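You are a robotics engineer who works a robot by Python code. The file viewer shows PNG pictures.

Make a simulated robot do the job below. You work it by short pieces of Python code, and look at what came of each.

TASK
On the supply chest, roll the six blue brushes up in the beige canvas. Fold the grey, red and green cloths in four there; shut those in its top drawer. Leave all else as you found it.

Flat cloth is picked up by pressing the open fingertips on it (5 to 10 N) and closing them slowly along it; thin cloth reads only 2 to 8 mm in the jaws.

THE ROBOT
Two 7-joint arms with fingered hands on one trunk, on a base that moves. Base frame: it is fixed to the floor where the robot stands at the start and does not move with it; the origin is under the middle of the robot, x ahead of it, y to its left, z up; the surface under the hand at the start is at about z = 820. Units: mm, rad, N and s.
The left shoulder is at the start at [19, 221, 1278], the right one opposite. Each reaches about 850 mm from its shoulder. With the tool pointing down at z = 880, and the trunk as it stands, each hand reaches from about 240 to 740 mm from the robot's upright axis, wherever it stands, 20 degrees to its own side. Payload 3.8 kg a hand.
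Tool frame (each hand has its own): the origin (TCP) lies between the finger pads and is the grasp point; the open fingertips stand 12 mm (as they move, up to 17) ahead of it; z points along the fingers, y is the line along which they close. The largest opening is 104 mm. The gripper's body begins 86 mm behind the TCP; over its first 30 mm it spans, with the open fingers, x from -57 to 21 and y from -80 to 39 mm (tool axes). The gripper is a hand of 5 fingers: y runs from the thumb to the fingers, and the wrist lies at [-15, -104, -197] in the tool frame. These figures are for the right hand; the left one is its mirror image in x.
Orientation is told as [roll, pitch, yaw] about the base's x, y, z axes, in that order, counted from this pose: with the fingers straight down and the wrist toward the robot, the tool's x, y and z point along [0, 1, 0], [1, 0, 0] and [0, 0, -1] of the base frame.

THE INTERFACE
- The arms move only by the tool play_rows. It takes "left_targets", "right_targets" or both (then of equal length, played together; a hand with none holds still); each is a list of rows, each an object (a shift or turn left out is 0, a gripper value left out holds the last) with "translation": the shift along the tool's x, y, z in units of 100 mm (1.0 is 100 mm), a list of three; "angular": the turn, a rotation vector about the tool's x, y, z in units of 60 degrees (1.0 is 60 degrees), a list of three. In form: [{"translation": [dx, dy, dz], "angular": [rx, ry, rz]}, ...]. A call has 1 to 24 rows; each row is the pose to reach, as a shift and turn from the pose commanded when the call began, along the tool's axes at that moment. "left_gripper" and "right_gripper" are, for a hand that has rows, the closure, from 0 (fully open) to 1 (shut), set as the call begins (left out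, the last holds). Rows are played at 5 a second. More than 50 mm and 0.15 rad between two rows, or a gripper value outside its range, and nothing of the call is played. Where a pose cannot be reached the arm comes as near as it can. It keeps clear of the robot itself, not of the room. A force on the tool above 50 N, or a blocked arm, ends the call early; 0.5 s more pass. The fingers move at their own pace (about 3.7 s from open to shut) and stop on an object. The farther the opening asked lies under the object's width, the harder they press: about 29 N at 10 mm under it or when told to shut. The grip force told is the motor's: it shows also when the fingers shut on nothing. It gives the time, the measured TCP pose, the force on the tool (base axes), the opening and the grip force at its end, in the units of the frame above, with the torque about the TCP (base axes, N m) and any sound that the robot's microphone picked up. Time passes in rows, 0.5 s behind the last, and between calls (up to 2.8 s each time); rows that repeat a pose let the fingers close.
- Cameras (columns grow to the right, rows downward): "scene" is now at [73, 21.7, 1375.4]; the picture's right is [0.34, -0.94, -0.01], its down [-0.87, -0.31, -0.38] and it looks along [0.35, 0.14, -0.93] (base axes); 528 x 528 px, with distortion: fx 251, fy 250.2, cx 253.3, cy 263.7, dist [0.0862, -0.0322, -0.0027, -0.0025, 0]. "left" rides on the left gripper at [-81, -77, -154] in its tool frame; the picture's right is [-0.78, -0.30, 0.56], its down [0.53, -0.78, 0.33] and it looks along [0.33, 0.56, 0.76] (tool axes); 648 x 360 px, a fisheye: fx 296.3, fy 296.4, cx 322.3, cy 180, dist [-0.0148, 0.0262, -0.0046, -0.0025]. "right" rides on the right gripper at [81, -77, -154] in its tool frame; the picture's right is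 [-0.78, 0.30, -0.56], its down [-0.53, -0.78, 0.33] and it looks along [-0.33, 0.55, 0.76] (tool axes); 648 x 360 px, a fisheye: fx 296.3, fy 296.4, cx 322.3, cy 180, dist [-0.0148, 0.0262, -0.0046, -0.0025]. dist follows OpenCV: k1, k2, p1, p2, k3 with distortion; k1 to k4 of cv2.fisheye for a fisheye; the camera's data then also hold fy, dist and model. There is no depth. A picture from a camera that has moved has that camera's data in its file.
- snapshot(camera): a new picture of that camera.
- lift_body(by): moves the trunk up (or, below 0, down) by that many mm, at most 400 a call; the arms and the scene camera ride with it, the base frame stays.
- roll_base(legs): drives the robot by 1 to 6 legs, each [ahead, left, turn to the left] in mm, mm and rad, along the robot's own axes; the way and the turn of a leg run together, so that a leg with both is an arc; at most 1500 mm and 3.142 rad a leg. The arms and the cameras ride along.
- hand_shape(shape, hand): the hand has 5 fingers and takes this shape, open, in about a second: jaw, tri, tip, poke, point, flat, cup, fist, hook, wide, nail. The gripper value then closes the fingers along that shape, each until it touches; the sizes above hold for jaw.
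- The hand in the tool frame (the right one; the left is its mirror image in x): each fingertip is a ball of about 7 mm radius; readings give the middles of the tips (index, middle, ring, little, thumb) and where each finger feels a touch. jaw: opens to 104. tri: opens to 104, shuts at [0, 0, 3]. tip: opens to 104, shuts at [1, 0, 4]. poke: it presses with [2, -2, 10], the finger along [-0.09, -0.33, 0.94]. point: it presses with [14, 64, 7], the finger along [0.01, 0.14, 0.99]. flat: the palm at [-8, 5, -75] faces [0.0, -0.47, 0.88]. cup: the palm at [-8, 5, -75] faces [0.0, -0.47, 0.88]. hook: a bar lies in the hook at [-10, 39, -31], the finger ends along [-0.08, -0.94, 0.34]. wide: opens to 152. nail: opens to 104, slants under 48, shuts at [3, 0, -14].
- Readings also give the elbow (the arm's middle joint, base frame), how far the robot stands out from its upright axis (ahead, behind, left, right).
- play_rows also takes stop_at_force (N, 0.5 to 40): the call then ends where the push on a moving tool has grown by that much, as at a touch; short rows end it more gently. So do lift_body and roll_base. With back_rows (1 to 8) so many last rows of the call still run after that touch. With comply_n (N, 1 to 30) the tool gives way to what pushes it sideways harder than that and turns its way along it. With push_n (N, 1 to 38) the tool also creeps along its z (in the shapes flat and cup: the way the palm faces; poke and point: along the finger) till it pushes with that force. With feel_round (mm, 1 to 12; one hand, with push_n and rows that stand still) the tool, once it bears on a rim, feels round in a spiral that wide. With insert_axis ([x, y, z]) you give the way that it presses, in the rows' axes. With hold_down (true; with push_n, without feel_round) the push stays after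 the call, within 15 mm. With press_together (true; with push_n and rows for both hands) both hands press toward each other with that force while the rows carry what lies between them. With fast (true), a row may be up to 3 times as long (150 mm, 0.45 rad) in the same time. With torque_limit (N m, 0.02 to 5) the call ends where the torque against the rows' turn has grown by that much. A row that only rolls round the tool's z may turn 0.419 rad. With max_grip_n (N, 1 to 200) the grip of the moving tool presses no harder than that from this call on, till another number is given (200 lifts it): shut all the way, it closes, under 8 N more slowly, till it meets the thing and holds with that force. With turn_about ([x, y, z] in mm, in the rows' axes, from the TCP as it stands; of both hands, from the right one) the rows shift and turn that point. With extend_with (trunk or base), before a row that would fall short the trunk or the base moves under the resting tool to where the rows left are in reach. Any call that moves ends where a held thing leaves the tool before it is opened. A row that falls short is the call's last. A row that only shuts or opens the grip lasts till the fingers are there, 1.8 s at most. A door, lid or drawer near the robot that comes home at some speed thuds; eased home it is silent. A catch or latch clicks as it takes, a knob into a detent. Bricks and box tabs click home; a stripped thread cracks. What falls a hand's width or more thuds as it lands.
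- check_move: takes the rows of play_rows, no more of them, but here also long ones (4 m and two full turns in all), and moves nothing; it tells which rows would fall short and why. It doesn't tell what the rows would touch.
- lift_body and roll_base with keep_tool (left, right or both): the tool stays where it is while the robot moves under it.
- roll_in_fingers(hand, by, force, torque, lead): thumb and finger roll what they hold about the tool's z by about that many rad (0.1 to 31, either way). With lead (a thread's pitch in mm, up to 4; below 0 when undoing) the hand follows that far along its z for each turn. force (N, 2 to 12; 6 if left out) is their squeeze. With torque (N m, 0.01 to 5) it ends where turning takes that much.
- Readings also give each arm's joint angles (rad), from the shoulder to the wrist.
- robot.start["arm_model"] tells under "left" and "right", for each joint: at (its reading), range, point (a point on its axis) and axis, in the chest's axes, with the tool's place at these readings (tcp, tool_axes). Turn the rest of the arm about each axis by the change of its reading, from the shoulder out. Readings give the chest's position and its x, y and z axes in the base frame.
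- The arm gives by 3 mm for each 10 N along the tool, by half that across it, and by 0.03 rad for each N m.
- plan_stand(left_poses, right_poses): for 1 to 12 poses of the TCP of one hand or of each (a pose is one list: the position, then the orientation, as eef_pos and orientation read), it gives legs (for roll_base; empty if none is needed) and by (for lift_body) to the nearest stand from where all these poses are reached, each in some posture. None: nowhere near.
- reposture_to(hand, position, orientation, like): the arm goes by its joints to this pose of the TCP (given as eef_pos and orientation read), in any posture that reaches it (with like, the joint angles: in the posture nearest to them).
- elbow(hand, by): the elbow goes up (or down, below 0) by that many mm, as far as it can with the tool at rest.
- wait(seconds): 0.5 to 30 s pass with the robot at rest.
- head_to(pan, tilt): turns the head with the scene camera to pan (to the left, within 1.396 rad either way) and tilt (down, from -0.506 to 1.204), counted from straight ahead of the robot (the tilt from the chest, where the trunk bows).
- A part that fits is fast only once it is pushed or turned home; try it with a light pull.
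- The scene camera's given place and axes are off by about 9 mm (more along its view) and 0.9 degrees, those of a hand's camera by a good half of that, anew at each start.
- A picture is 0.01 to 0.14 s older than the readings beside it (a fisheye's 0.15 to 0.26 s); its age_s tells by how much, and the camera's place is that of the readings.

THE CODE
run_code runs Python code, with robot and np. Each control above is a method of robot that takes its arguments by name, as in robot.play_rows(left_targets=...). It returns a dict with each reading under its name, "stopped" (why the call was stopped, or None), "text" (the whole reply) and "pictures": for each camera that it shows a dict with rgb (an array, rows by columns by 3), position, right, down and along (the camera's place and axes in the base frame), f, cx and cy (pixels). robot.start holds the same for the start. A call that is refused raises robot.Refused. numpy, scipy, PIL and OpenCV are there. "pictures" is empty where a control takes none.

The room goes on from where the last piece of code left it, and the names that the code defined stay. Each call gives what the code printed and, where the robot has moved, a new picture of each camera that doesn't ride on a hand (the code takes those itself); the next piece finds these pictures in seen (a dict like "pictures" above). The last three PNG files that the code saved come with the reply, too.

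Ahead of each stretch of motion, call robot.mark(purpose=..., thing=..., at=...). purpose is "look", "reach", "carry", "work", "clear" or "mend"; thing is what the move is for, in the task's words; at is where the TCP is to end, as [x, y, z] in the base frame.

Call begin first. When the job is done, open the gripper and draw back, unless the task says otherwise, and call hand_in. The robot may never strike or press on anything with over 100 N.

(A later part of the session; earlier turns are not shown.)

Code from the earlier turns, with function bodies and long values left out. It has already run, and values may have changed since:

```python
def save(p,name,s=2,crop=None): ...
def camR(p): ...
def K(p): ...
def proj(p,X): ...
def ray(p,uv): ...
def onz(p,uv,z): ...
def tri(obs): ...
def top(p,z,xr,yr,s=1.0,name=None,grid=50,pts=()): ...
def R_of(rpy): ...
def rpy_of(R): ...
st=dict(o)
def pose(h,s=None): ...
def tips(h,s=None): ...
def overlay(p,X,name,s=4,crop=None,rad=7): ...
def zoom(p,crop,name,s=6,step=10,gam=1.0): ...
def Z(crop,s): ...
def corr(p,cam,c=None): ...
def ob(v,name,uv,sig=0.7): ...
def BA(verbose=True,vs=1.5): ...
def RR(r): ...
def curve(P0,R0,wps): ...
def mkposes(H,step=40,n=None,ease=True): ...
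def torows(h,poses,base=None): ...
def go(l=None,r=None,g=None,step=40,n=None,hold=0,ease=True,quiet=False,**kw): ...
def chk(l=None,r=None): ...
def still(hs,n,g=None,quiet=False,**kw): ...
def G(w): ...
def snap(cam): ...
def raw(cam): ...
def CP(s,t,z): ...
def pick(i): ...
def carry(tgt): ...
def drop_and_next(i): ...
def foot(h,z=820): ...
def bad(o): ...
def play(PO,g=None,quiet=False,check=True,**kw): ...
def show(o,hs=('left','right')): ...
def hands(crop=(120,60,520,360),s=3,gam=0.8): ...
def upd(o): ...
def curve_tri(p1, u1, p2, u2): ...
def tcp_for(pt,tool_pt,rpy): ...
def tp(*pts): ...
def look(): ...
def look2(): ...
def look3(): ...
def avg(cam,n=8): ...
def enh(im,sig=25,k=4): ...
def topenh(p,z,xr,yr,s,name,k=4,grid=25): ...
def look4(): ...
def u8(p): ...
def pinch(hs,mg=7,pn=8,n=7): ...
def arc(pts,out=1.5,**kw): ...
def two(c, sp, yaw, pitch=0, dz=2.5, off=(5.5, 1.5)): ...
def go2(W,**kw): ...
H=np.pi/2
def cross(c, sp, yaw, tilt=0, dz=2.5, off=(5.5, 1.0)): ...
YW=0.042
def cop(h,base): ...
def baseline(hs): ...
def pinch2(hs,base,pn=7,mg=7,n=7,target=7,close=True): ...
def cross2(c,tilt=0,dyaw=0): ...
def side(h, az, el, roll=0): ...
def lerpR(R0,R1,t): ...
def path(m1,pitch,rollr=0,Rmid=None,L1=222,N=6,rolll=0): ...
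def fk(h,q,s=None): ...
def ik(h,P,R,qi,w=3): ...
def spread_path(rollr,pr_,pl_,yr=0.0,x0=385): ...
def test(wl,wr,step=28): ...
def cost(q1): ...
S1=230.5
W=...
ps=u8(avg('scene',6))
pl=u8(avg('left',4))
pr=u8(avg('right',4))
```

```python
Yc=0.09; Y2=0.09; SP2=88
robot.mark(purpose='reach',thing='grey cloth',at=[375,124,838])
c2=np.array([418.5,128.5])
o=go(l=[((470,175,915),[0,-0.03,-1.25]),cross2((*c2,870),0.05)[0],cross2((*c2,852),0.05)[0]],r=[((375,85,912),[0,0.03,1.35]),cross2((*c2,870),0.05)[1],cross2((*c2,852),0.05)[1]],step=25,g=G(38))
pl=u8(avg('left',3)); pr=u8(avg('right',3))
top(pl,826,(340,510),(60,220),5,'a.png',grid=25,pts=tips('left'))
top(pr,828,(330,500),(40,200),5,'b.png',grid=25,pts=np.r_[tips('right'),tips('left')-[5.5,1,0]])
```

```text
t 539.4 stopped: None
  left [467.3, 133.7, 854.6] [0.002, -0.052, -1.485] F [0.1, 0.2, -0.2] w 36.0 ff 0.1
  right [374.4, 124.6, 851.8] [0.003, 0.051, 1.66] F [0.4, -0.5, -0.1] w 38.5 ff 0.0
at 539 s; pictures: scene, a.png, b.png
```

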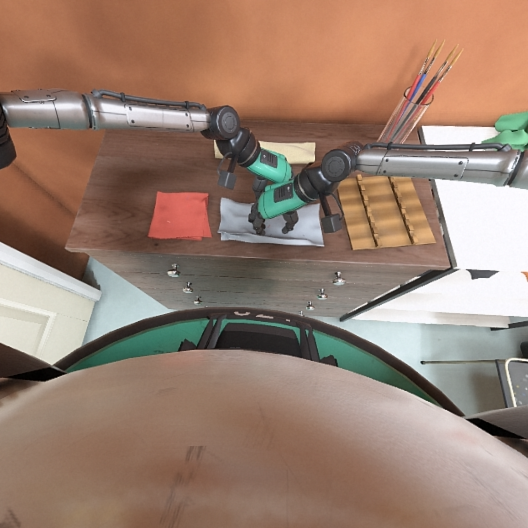

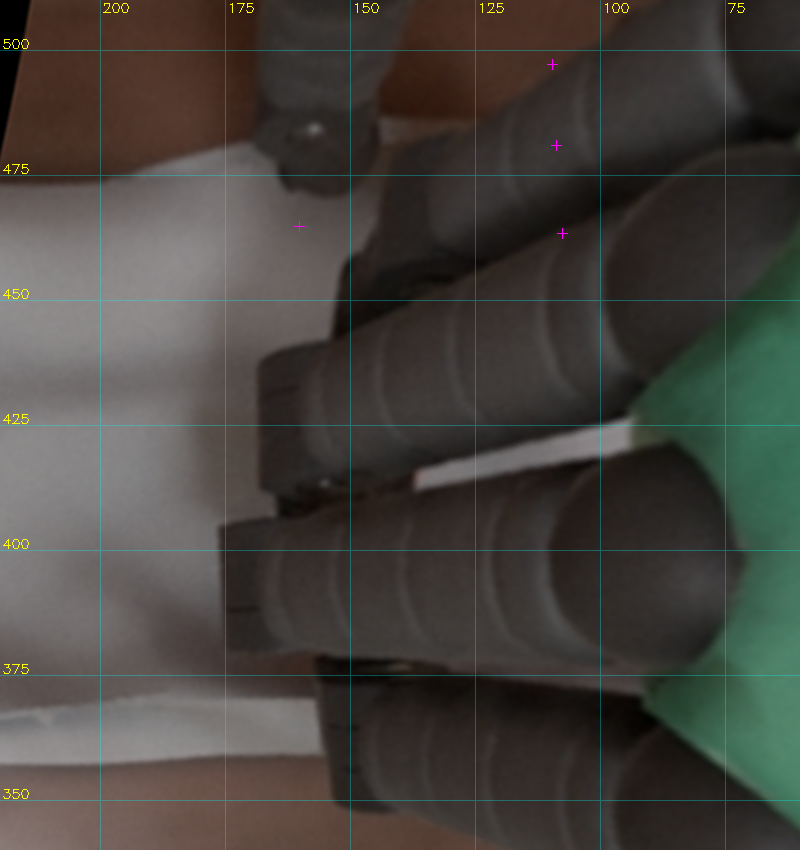

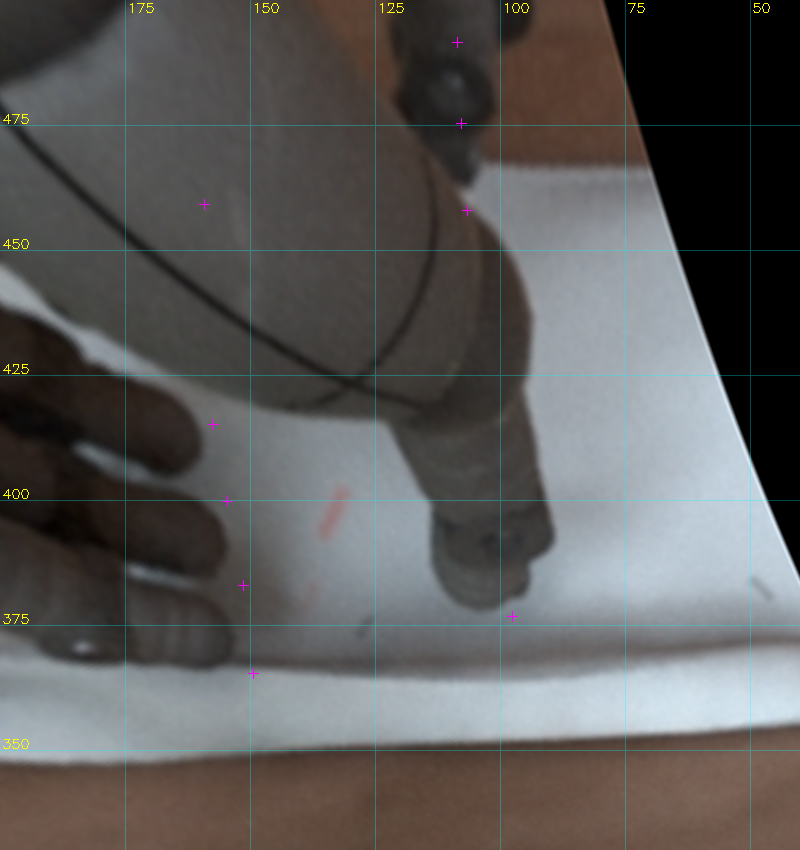

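```python
B=baseline(('left','right'))
c2=np.array([417.5,128.5])
o=go2([cross2((*c2,837),0.05)],step=10)
o=pinch2(('left','right'),B)
if min(st['left_finger_force'],st['right_finger_force'])<6: o=still(('left','right'),2,push_n=7)
print(st['left_fingertips'],st['right_fingertips'])
robot.mark(purpose='work',thing='grey cloth',at=[375,124,880])
o=go2([cross2((*c2,880),0.05)],step=14)
hands((120,100,520,360),2)
ps=raw('scene'); zoom(ps,(190,150,350,270),'c.png',6,10,1.0)
```

```text
t 540.3 stopped: None
  left [467.4, 133.6, 839.4] [0.002, -0.052, -1.485] F [-0.1, 0.2, 0.1] w 36.0 ff 0.0
  right [373.5, 124.4, 836.6] [0.003, 0.051, 1.66] F [0.2, -0.5, -0.2] w 38.5 ff 0.1
left z 837.1 cop y -37 x 3 Fz 6.8 dpitch 0.030
right z 832.8 cop y 25 x 1 Fz 8.2 dpitch -0.020
t 543.5 stopped: None
  left [467.3, 132.0, 836.4] [0.005, -0.019, -1.482] F [-0.9, 0.3, 5.6] w 0.0 ff 7.1
  right [373.8, 125.7, 833.0] [-0.002, 0.03, 1.667] F [0.4, 0.7, 8.9] w 0.0 ff 6.0
  * left_mean force [-0.61, 0.74, 6.45]
  * right_mean force [0.25, 1.21, 6.65]
[[-5.1, 1.8, 4.5], [11.6, 3.0, 3.8], [27.0, 0.7, 1.2], [42.6, 0.9, -12.3], [0.7, -13.7, 2.6]] [[5.7, 3.3, 3.4], [-11.1, 1.9, 5.3], [-28.1, 0.9, 0.6], [-42.3, 2.5, -12.4], [0.2, -12.1, 4.7]]
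t 545.1 stopped: None
  left [466.7, 134.6, 879.4] [0.0, -0.047, -1.48] F [-1.7, -0.8, -0.5] w 0.0 ff 7.5
  right [373.6, 123.4, 875.7] [0.004, 0.05, 1.662] F [1.9, 0.3, -0.2] w 0.0 ff 7.2
at 545 s; pictures: scene, a.png, b.png, c.png
```

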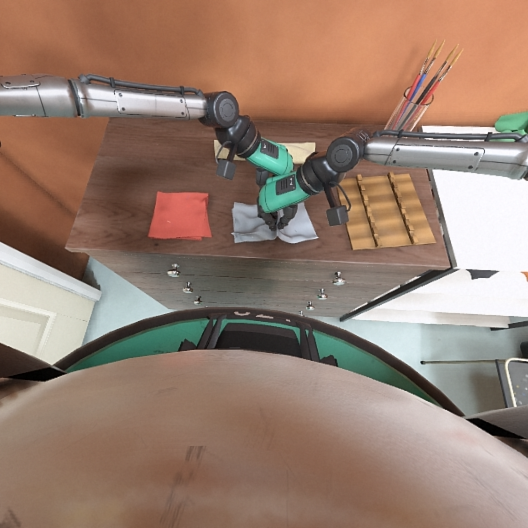

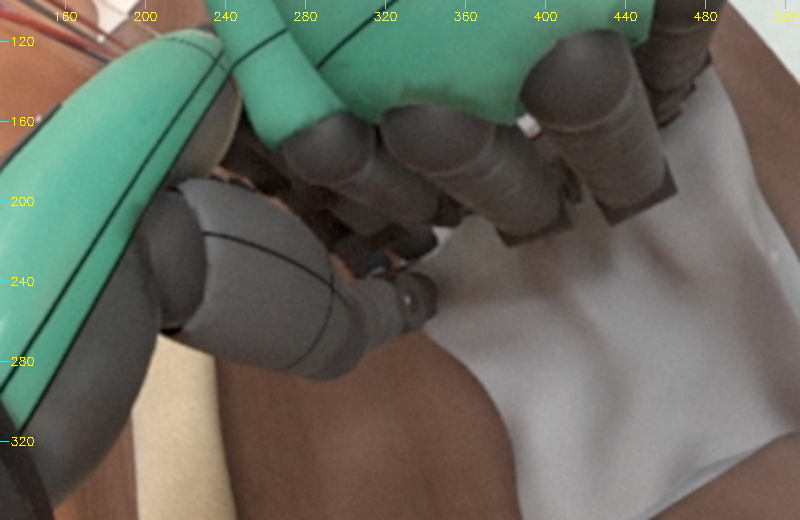

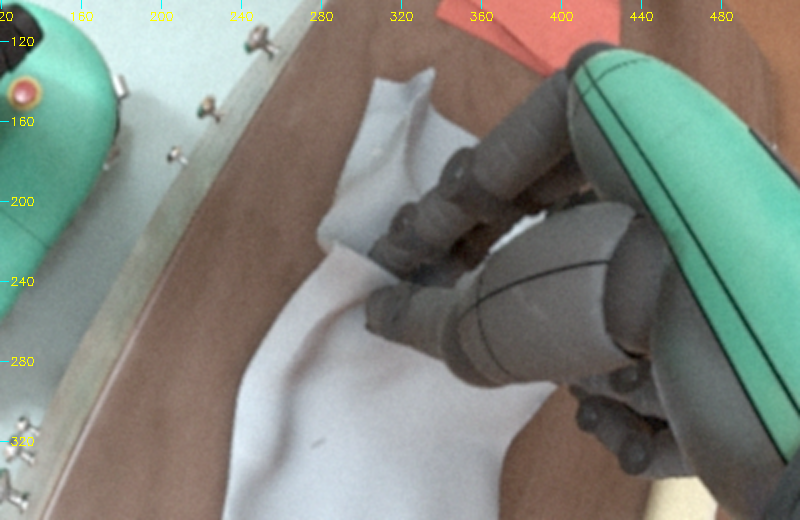

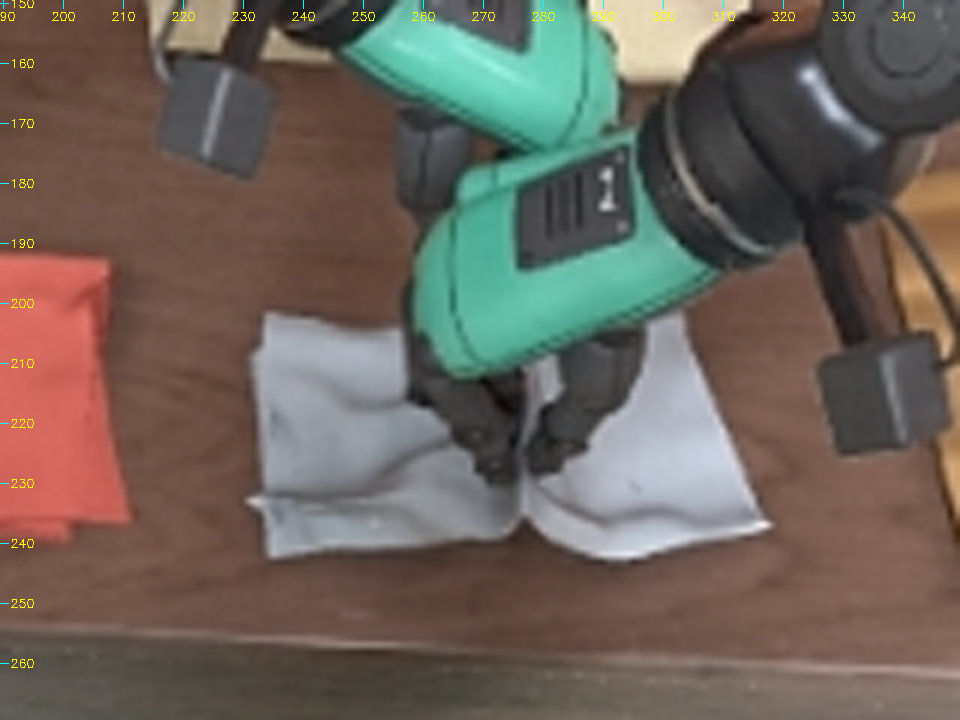

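```python
SP2=87.3
robot.mark(purpose='work',thing='grey cloth',at=[362,140,985])
o=go2([cross2((414,131,930),0.05,-0.02),cross2((406,145,986),0.04,-0.05)],step=20)
ps=u8(avg('scene',4)); ps=u8(avg('scene',4)); zoom(ps,(220,130,330,250),'c.png',8,10,1.0)
hands((120,100,520,360),2)
```

```text
t 547.0 stopped: None
  left [455.1, 148.1, 988.4] [-0.002, -0.044, -1.529] F [-1.2, -0.4, -0.2] w 0.0 ff 6.8
  right [362.2, 143.3, 985.7] [-0.005, 0.046, 1.608] F [1.8, 0.0, -0.5] w 0.0 ff 7.2
at 549 s; pictures: scene, c.png, a.png, b.png
```

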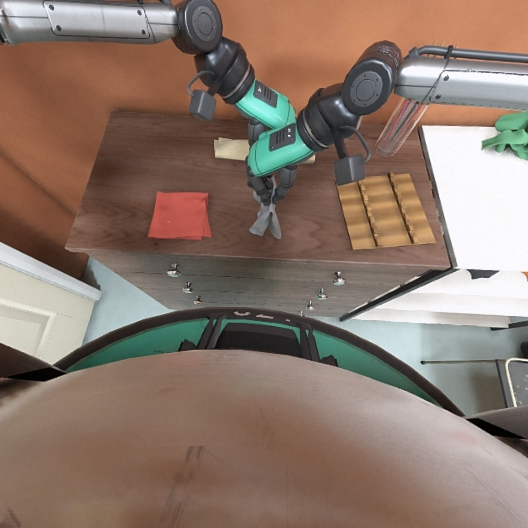

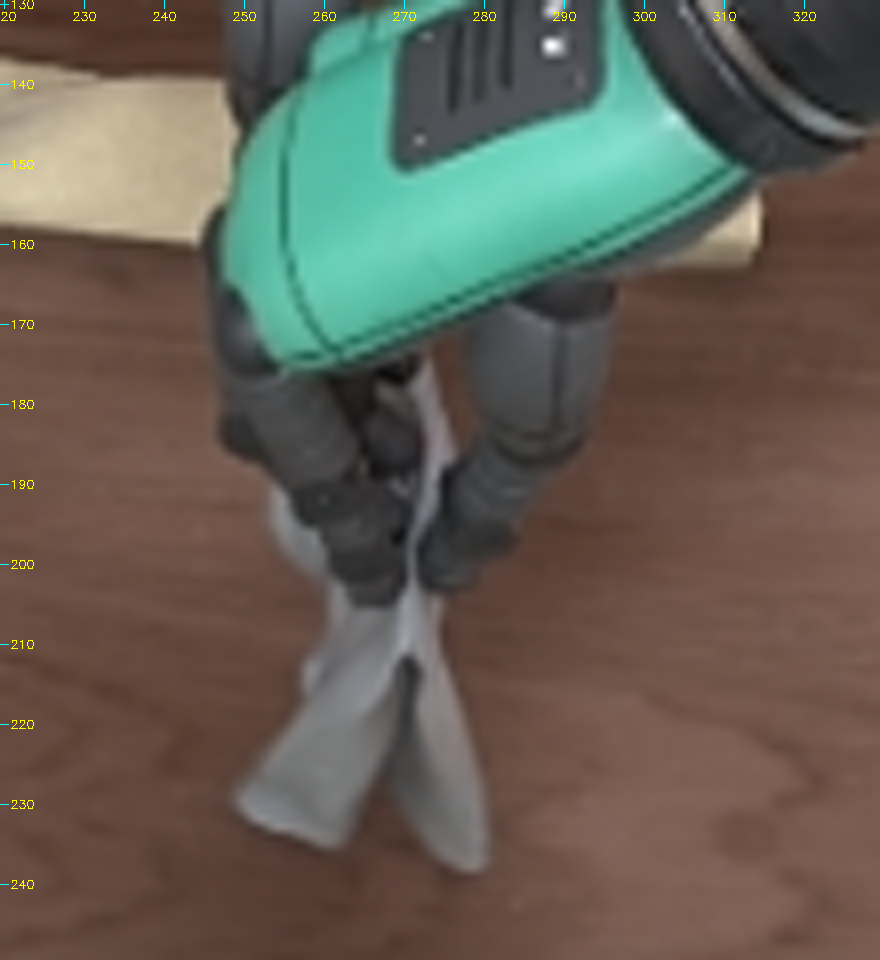

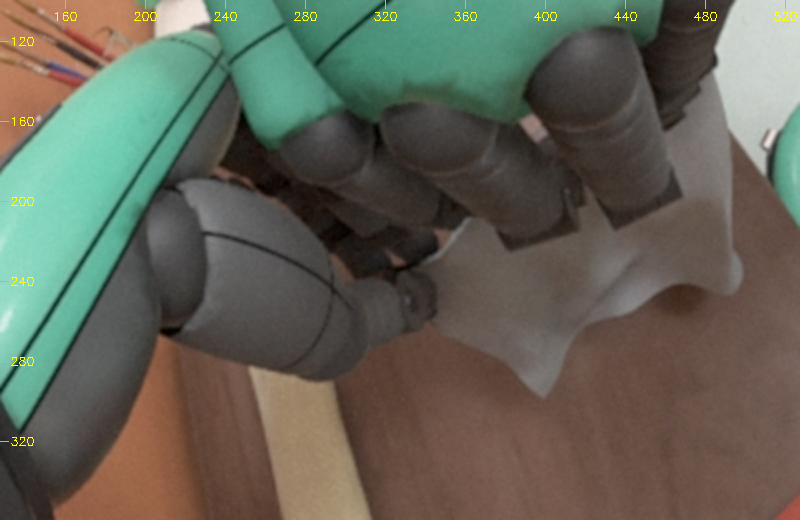

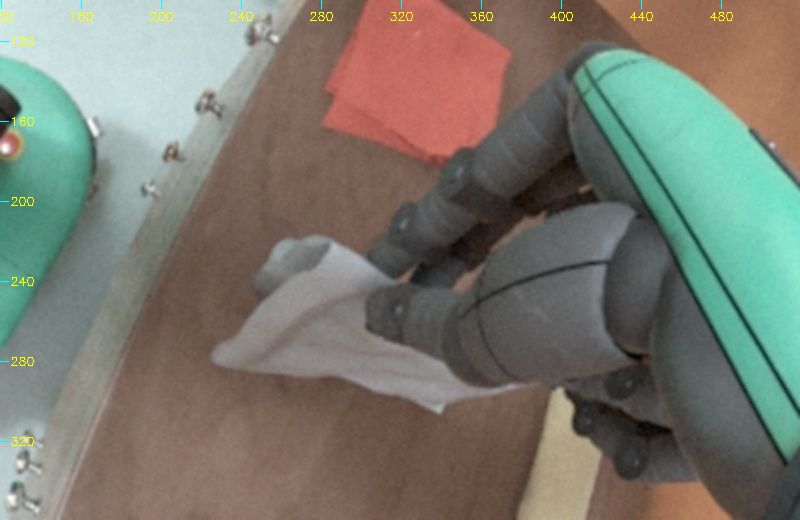

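```python
Yc=0.04; Y2=0.04; SP2=87
robot.mark(purpose='carry',thing='grey cloth',at=[357,575,840])
o=upd(robot.roll_base(legs=[[0,165,0]])); print(st['robot x, y, heading'])
W=[cross2((403,400,985),0.04),cross2((401,448,968),0.04),cross2((400,462,950),0.04),cross2((399,479,931),0.04),cross2((399,503,909),0.05),cross2((398,543,872),0.05),cross2((398,568,849),0.05),cross2((398,578,841),0.05)]
o=go2(W,step=16)
ps=u8(avg('scene',6)); top(ps,826,(310,510),(400,620),5,'c.png',grid=25)
pr=u8(avg('right',4)); zoom(pr,(220,200,460,360),'b.png',5,20,0.9)
```

```text
[-4.0, 304.3, 0.003]
t 557.1 stopped: None
  left [446.5, 579.3, 844.9] [-0.004, -0.049, -1.531] F [-0.5, -0.4, 1.1] w 0.0 ff 6.7
  right [353.9, 575.2, 842.0] [0.004, 0.047, 1.609] F [0.9, -0.3, 0.4] w 0.0 ff 7.2
at 557 s; pictures: scene, c.png, b.png
```

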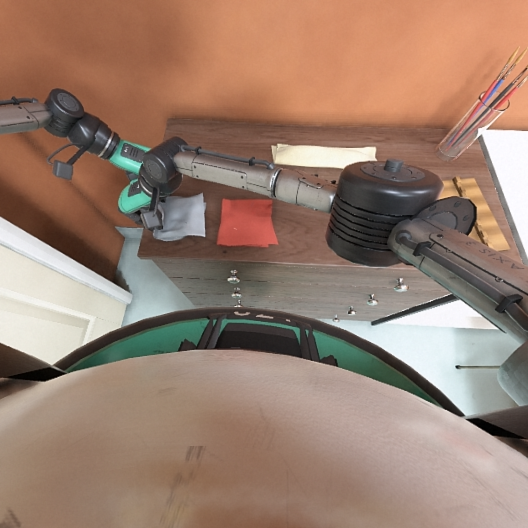

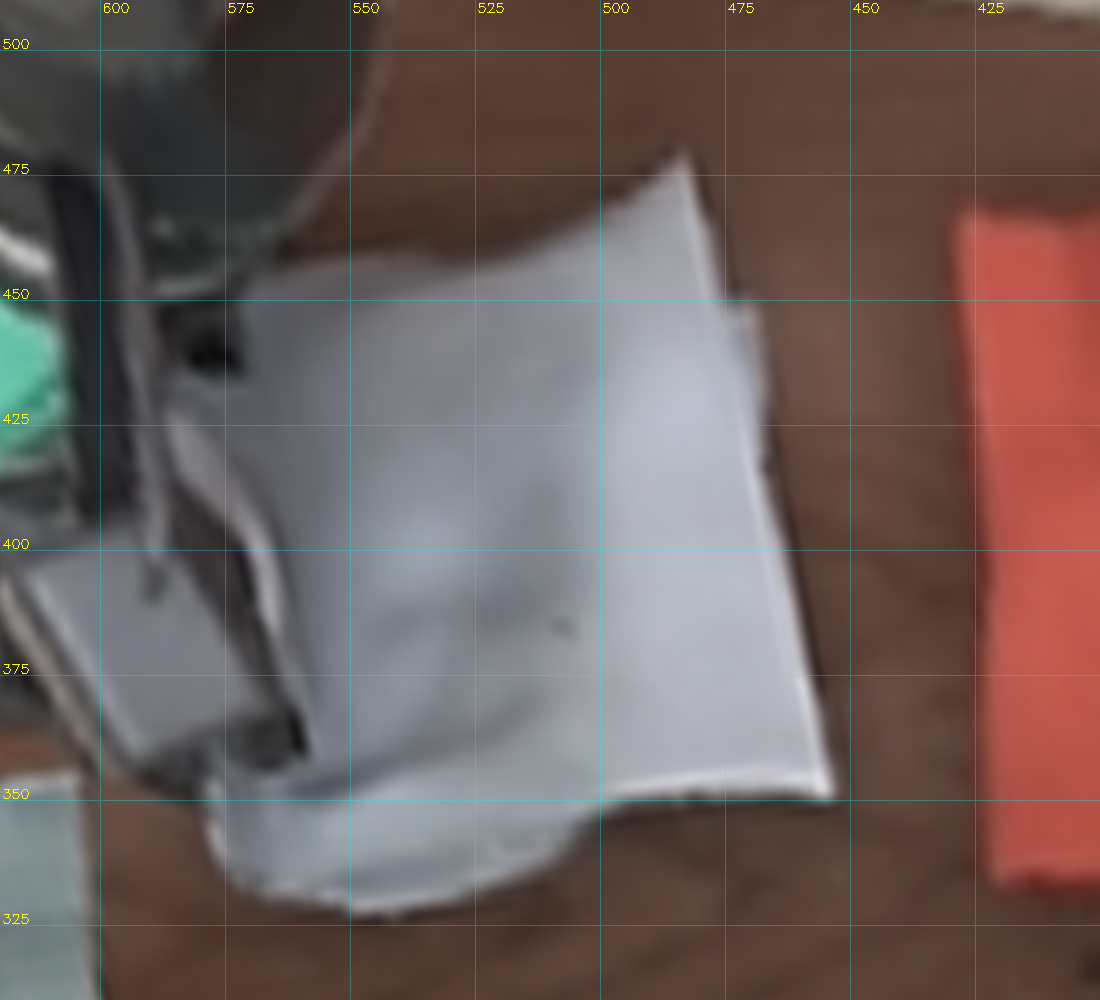

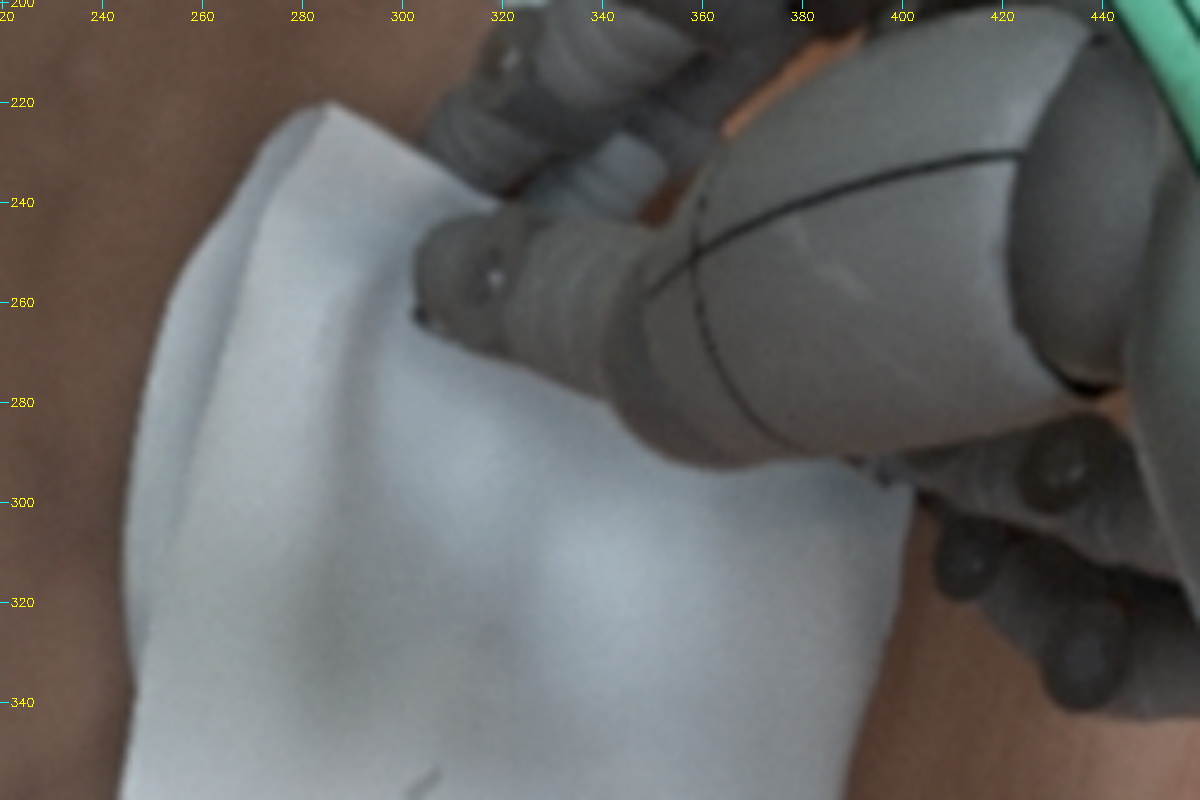

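```python
robot.mark(purpose='clear',thing='grey cloth',at=[350,420,960])
o=go2([cross2((398,587,846),0.05)],n=5,hold=1,g=G(22),quiet=True)
o=go(l=[((450,590,885),[0,-0.05,-H+Y2]),((440,610,975),[0,0,-0.9])],r=[((353,580,882),[0,0.05,H+Y2]),((345,450,960),[0,0,1.2])],step=25)
ps=u8(avg('scene',6)); top(ps,826,(310,510),(400,620),5,'c.png',grid=25)
pr=u8(avg('right',4)); zoom(pr,(180,40,400,260),'b.png',5,20,0.9)
pl=u8(avg('left',4)); zoom(pl,(320,100,580,340),'a.png',4,20,0.8)
```

```text
t 561.6 stopped: None
  left [439.5, 609.5, 975.2] [0.0, 0.0, -0.901] F [0.0, 0.4, -0.4] w 22.8 ff 0.1
  right [345.9, 449.8, 960.2] [0.0, 0.003, 1.208] F [0.3, -0.6, -0.4] w 23.0 ff 0.1
at 562 s; pictures: scene, c.png, b.png, a.png
```

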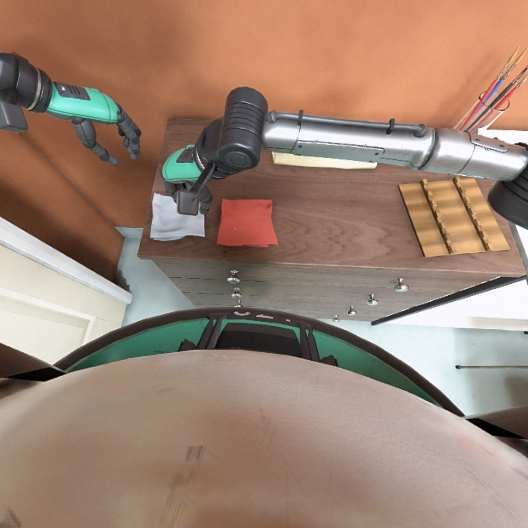

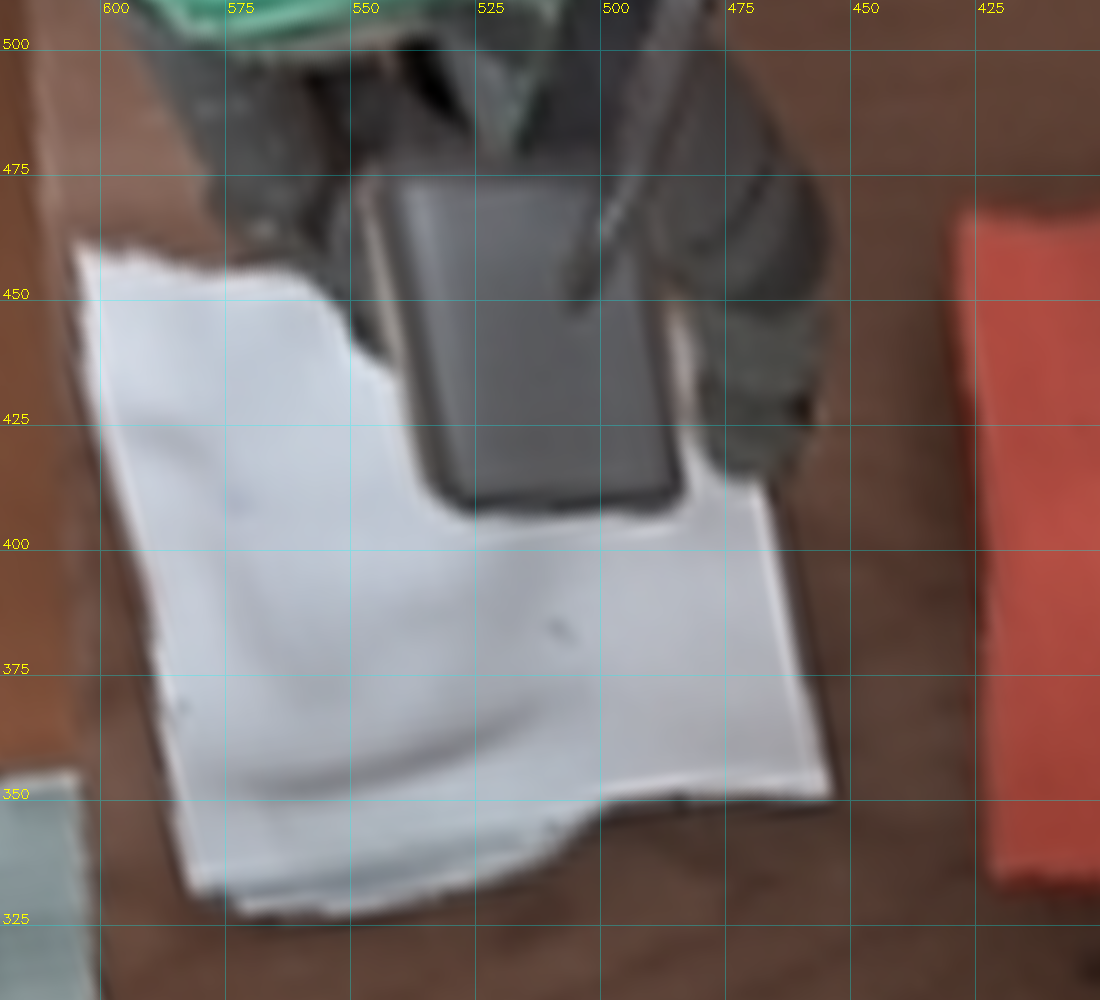

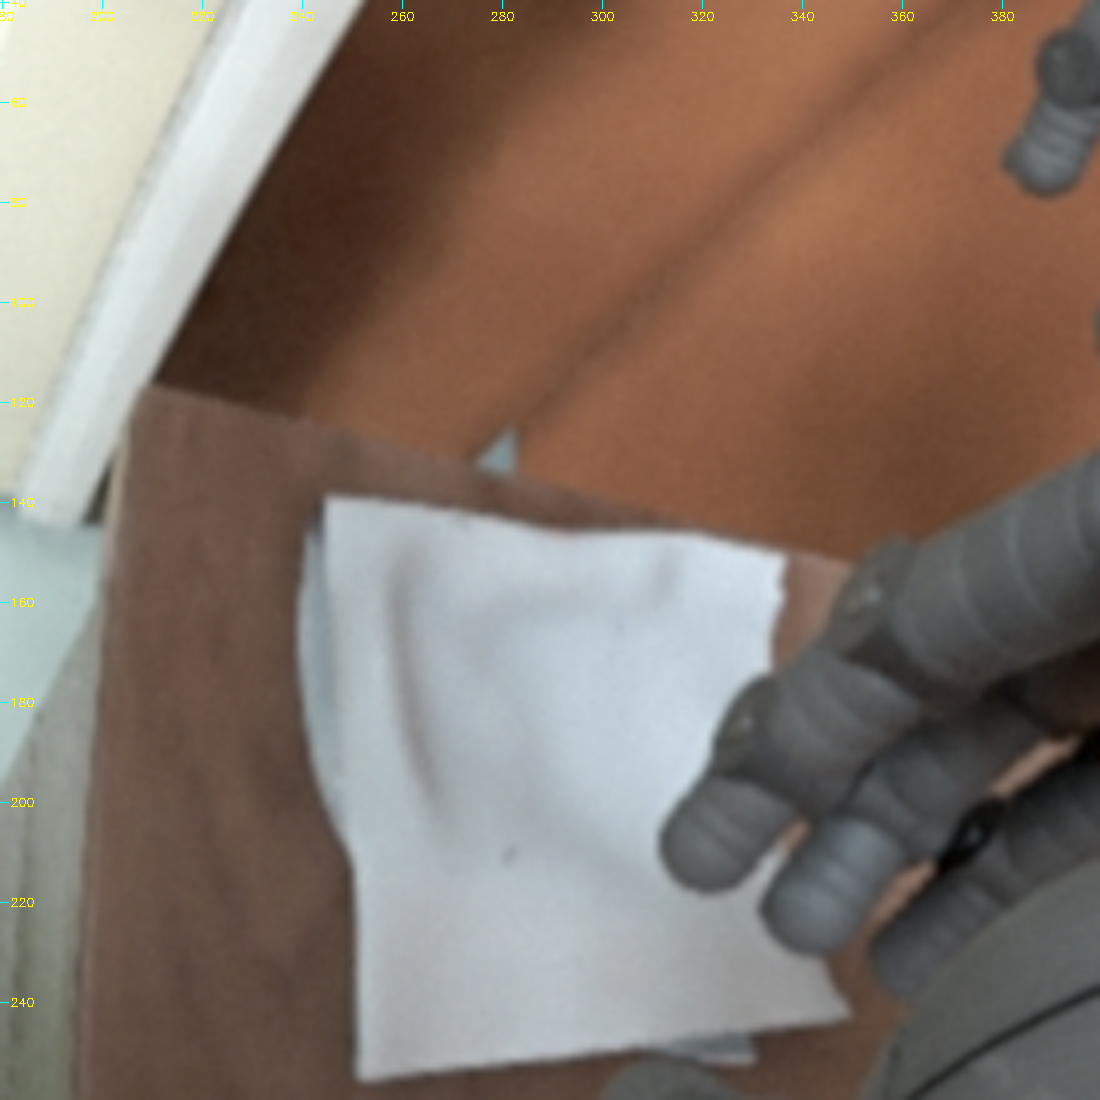

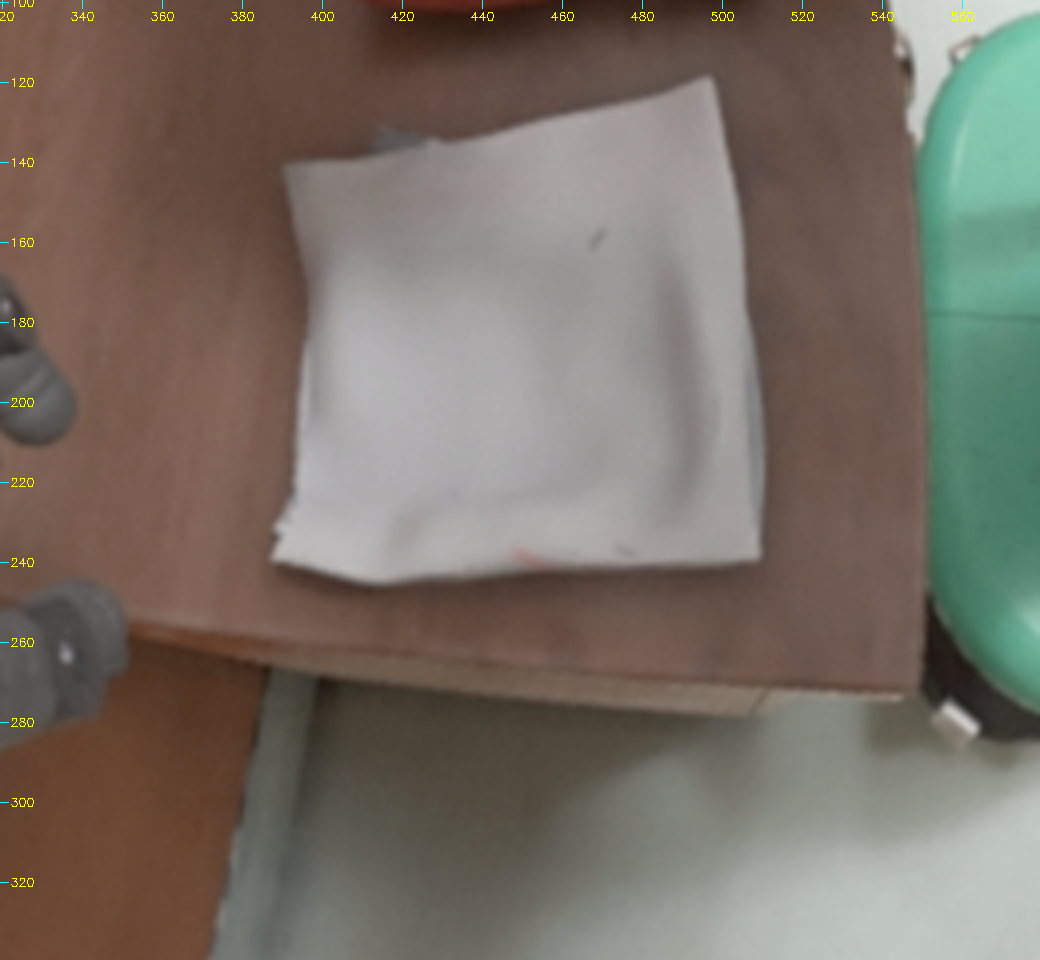

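```python
robot.mark(purpose='reach',thing='green cloth',at=[400,-440,1000])
o=go(l=[((380,545,1000),[0,0,-0.2])],r=[((375,280,1000),[0,0,0.75]),((400,110,1005),[0,-0.1,0.25])],step=42,g=G(40))
print(st['right_elbow'],st['left_elbow'],st['stands out'])
o=upd(robot.roll_base(legs=[[0,-545,0]])); print(st['robot x, y, heading'],o['stopped'])
o=upd(robot.head_to(pan=-0.35,tilt=0.95))
ps=u8(avg('scene',6)); zoom(ps,(0,0,528,400),'c.png',2,40,1.0)
pr=u8(avg('right',4)); zoom(pr,(0,0,648,360),'b.png',2,40,0.9)
```

```text
Traceback (most recent call last):
  File "code186", line 2, in <module>
    o=go(l=[((380,545,1000),[0,0,-0.2])],r=[((375,280,1000),[0,0,0.75]),((400,110,1005),[0,-0.1,0.25])],step=42,g=G(40))
  File "code7", line 54, in go
    PO=mkposes(H,step,n,ease)
  File "code7", line 23, in mkposes
    d=np.max([c[2] for c in C.values()],axis=0); u=np.r_[0,np.cumsum(d)]
ValueError: setting an array element with a sequence. The requested array has an inhomogeneous shape after 1 dimensions. The detected shape was (2,) + inhomogeneous part.
at 562 s; pictures: none, as the robot has not moved
```

```python
robot.mark(purpose='reach',thing='green cloth',at=[400,-440,1000])
o=go(l=[((410,578,990),[0,0,-0.55]),((380,545,1000),[0,0,-0.2])],r=[((375,280,1000),[0,0,0.75]),((400,110,1005),[0,-0.1,0.25])],step=42,g=G(40))
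print(st['right_elbow'],st['left_elbow'],st['stands out'])
o=upd(robot.roll_base(legs=[[0,-545,0]])); print(st['robot x, y, heading'],o['stopped'])
o=upd(robot.head_to(pan=-0.35,tilt=0.95))
ps=u8(avg('scene',6)); zoom(ps,(0,0,528,400),'c.png',2,40,1.0)
pr=u8(avg('right',4)); zoom(pr,(0,0,648,360),'b.png',2,40,0.9)
```

```text
t 564.7 stopped: None
  left [379.9, 545.8, 1000.6] [-0.002, -0.004, -0.202] F [0.2, 0.3, -0.2] w 39.8 ff 0.0
  right [399.6, 111.0, 1006.4] [-0.002, -0.101, 0.25] F [0.1, -0.8, -0.7] w 40.6 ff 0.1
[92.9, -196.9, 1244.9] [59.1, 816.1, 1266.0] [470.0, 320.0, 580.0, 570.0]
[-2.8, -242.6, -0.003] None
at 570 s; pictures: scene, c.png, b.png
```

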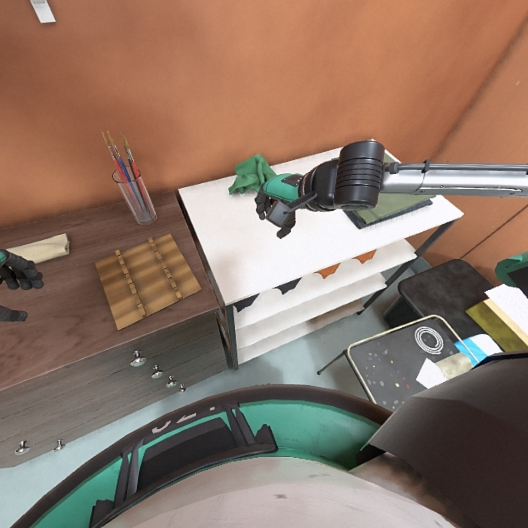

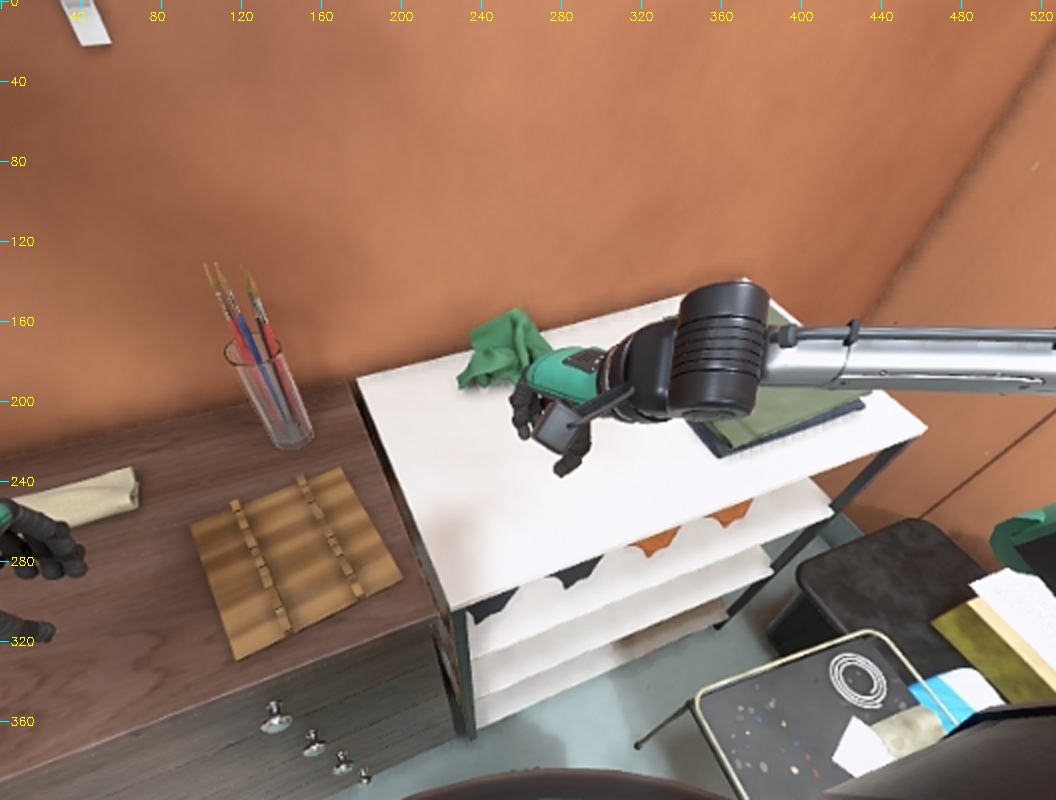

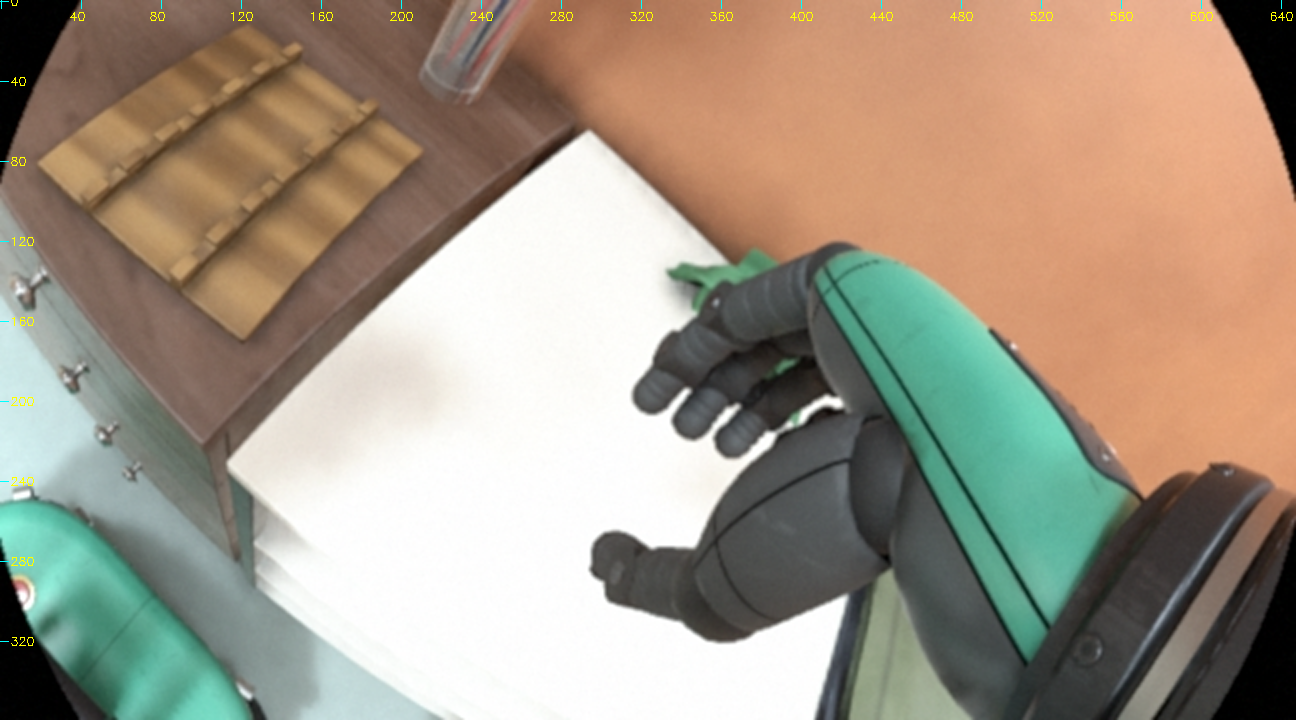

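```python
psA=ps
o=go(r=[((570,-590,950),[0,-0.3,0.0])],step=35)
ps=u8(avg('scene',8)); zoom(ps,(215,140,315,220),'c.png',11,10,0.8)
pr=u8(avg('right',6)); zoom(pr,(140,20,380,240),'b.png',5,20,0.8)
```

```text
t 572.2 stopped: None
  right [570.4, -590.4, 949.8] [-0.002, -0.3, 0.002] F [0.2, -1.0, -1.0] w 40.6 ff 0.0
at 572 s; pictures: scene, c.png, b.png
```

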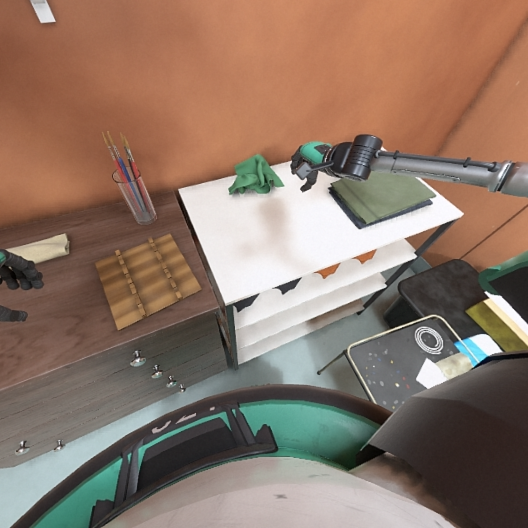

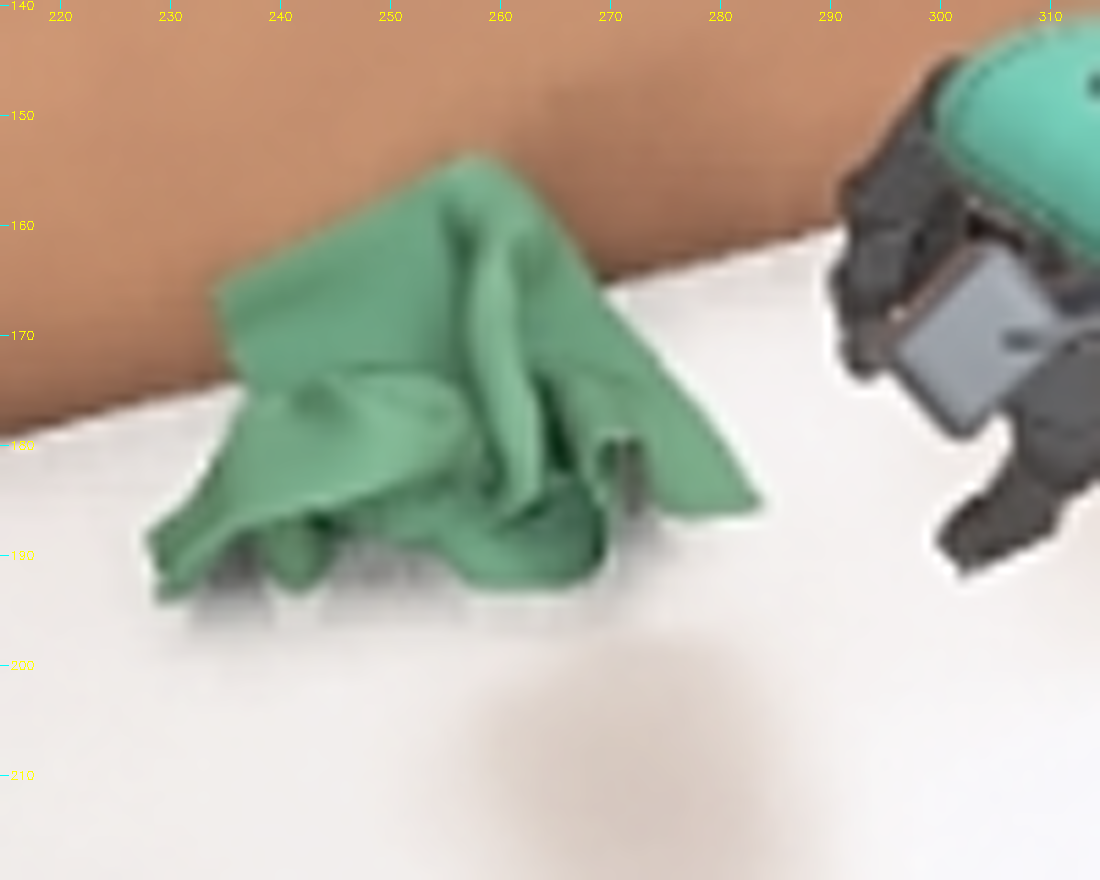

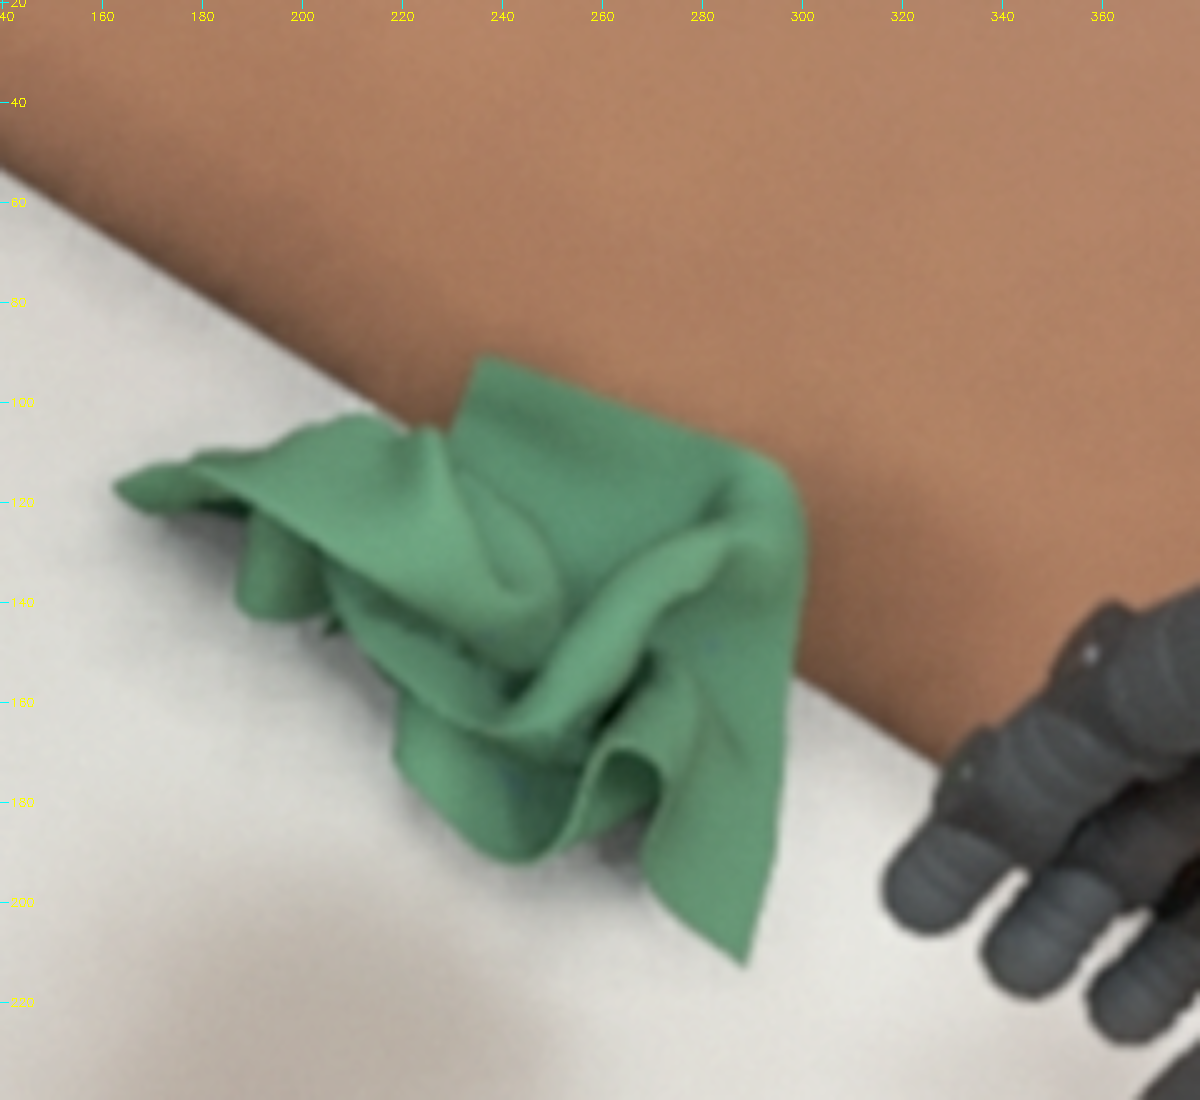

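```python
for n,a,b in (('R corner',(283.7,185.5),(288.5,212.5)),('R hem bend',(275.5,186),(268,194)),('R arch top',(271,179.5),(263,170)),('R hem far',(269.5,165.5),(298,154)),('top',(258,153.5),(295,112)),('far L',(234,166),(235.5,90.5)),('L corner',(229,194),(162,117)),('L2',(228,188.5),(178,111)),('knob',(244,174),(226,105))):
    q=tri([(ps,a),(pr,b)]); print(n,np.round(q[0]),np.round(q[1],1),np.round(onz(pr,b,822)[0]),np.round(onz(ps,a,822)[0]))
top(pr,824,(620,820),(-680,-400),4,'a.png',grid=25)
print([np.round(onz(pr,uv,820)[0]) for uv in ((150,59),(215,101),(300,155),(325,171))],[np.round(onz(ps,uv,820)[0]) for uv in ((218,178.5),(280,163))])
```

```text
R corner [ 700. -621.  820.] [1.7 1.7] [ 697. -620.  822.] [ 701. -619.  822.]
R hem bend [ 689. -583.  838.] [0.2 0.2] [ 705. -588.  822.] [ 707. -592.  822.]
R arch top [ 672. -556.  881.] [1.4 1.4] [ 737. -570.  822.] [ 743. -590.  822.]
R hem far [ 809. -610.  825.] [1.7 1.7] [ 811. -610.  822.] [ 816. -613.  822.]
top [ 819. -567.  874.] [1.5 1.5] [ 911. -581.  822.] [ 895. -599.  822.]
far L [ 817. -481.  847.] [0.7 0.7] [ 855. -477.  822.] [ 851. -491.  822.]
L corner [ 710. -430.  827.] [1.1 1.1] [ 714. -428.  822.] [ 717. -431.  822.]
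L2 [ 745. -436.  819.] [1.6 1.6] [ 739. -437.  822.] [ 744. -436.  822.]
knob [ 729. -487.  877.] [0.2 0.2] [ 808. -481.  822.] [ 799. -511.  822.]
[array([ 798., -347.,  820.]), array([ 804., -464.,  820.]), array([ 815., -615.,  820.]), array([ 818., -663.,  820.])] [array([ 805., -418.,  820.]), array([ 820., -657.,  820.])]
at 572 s; pictures: a.png
```

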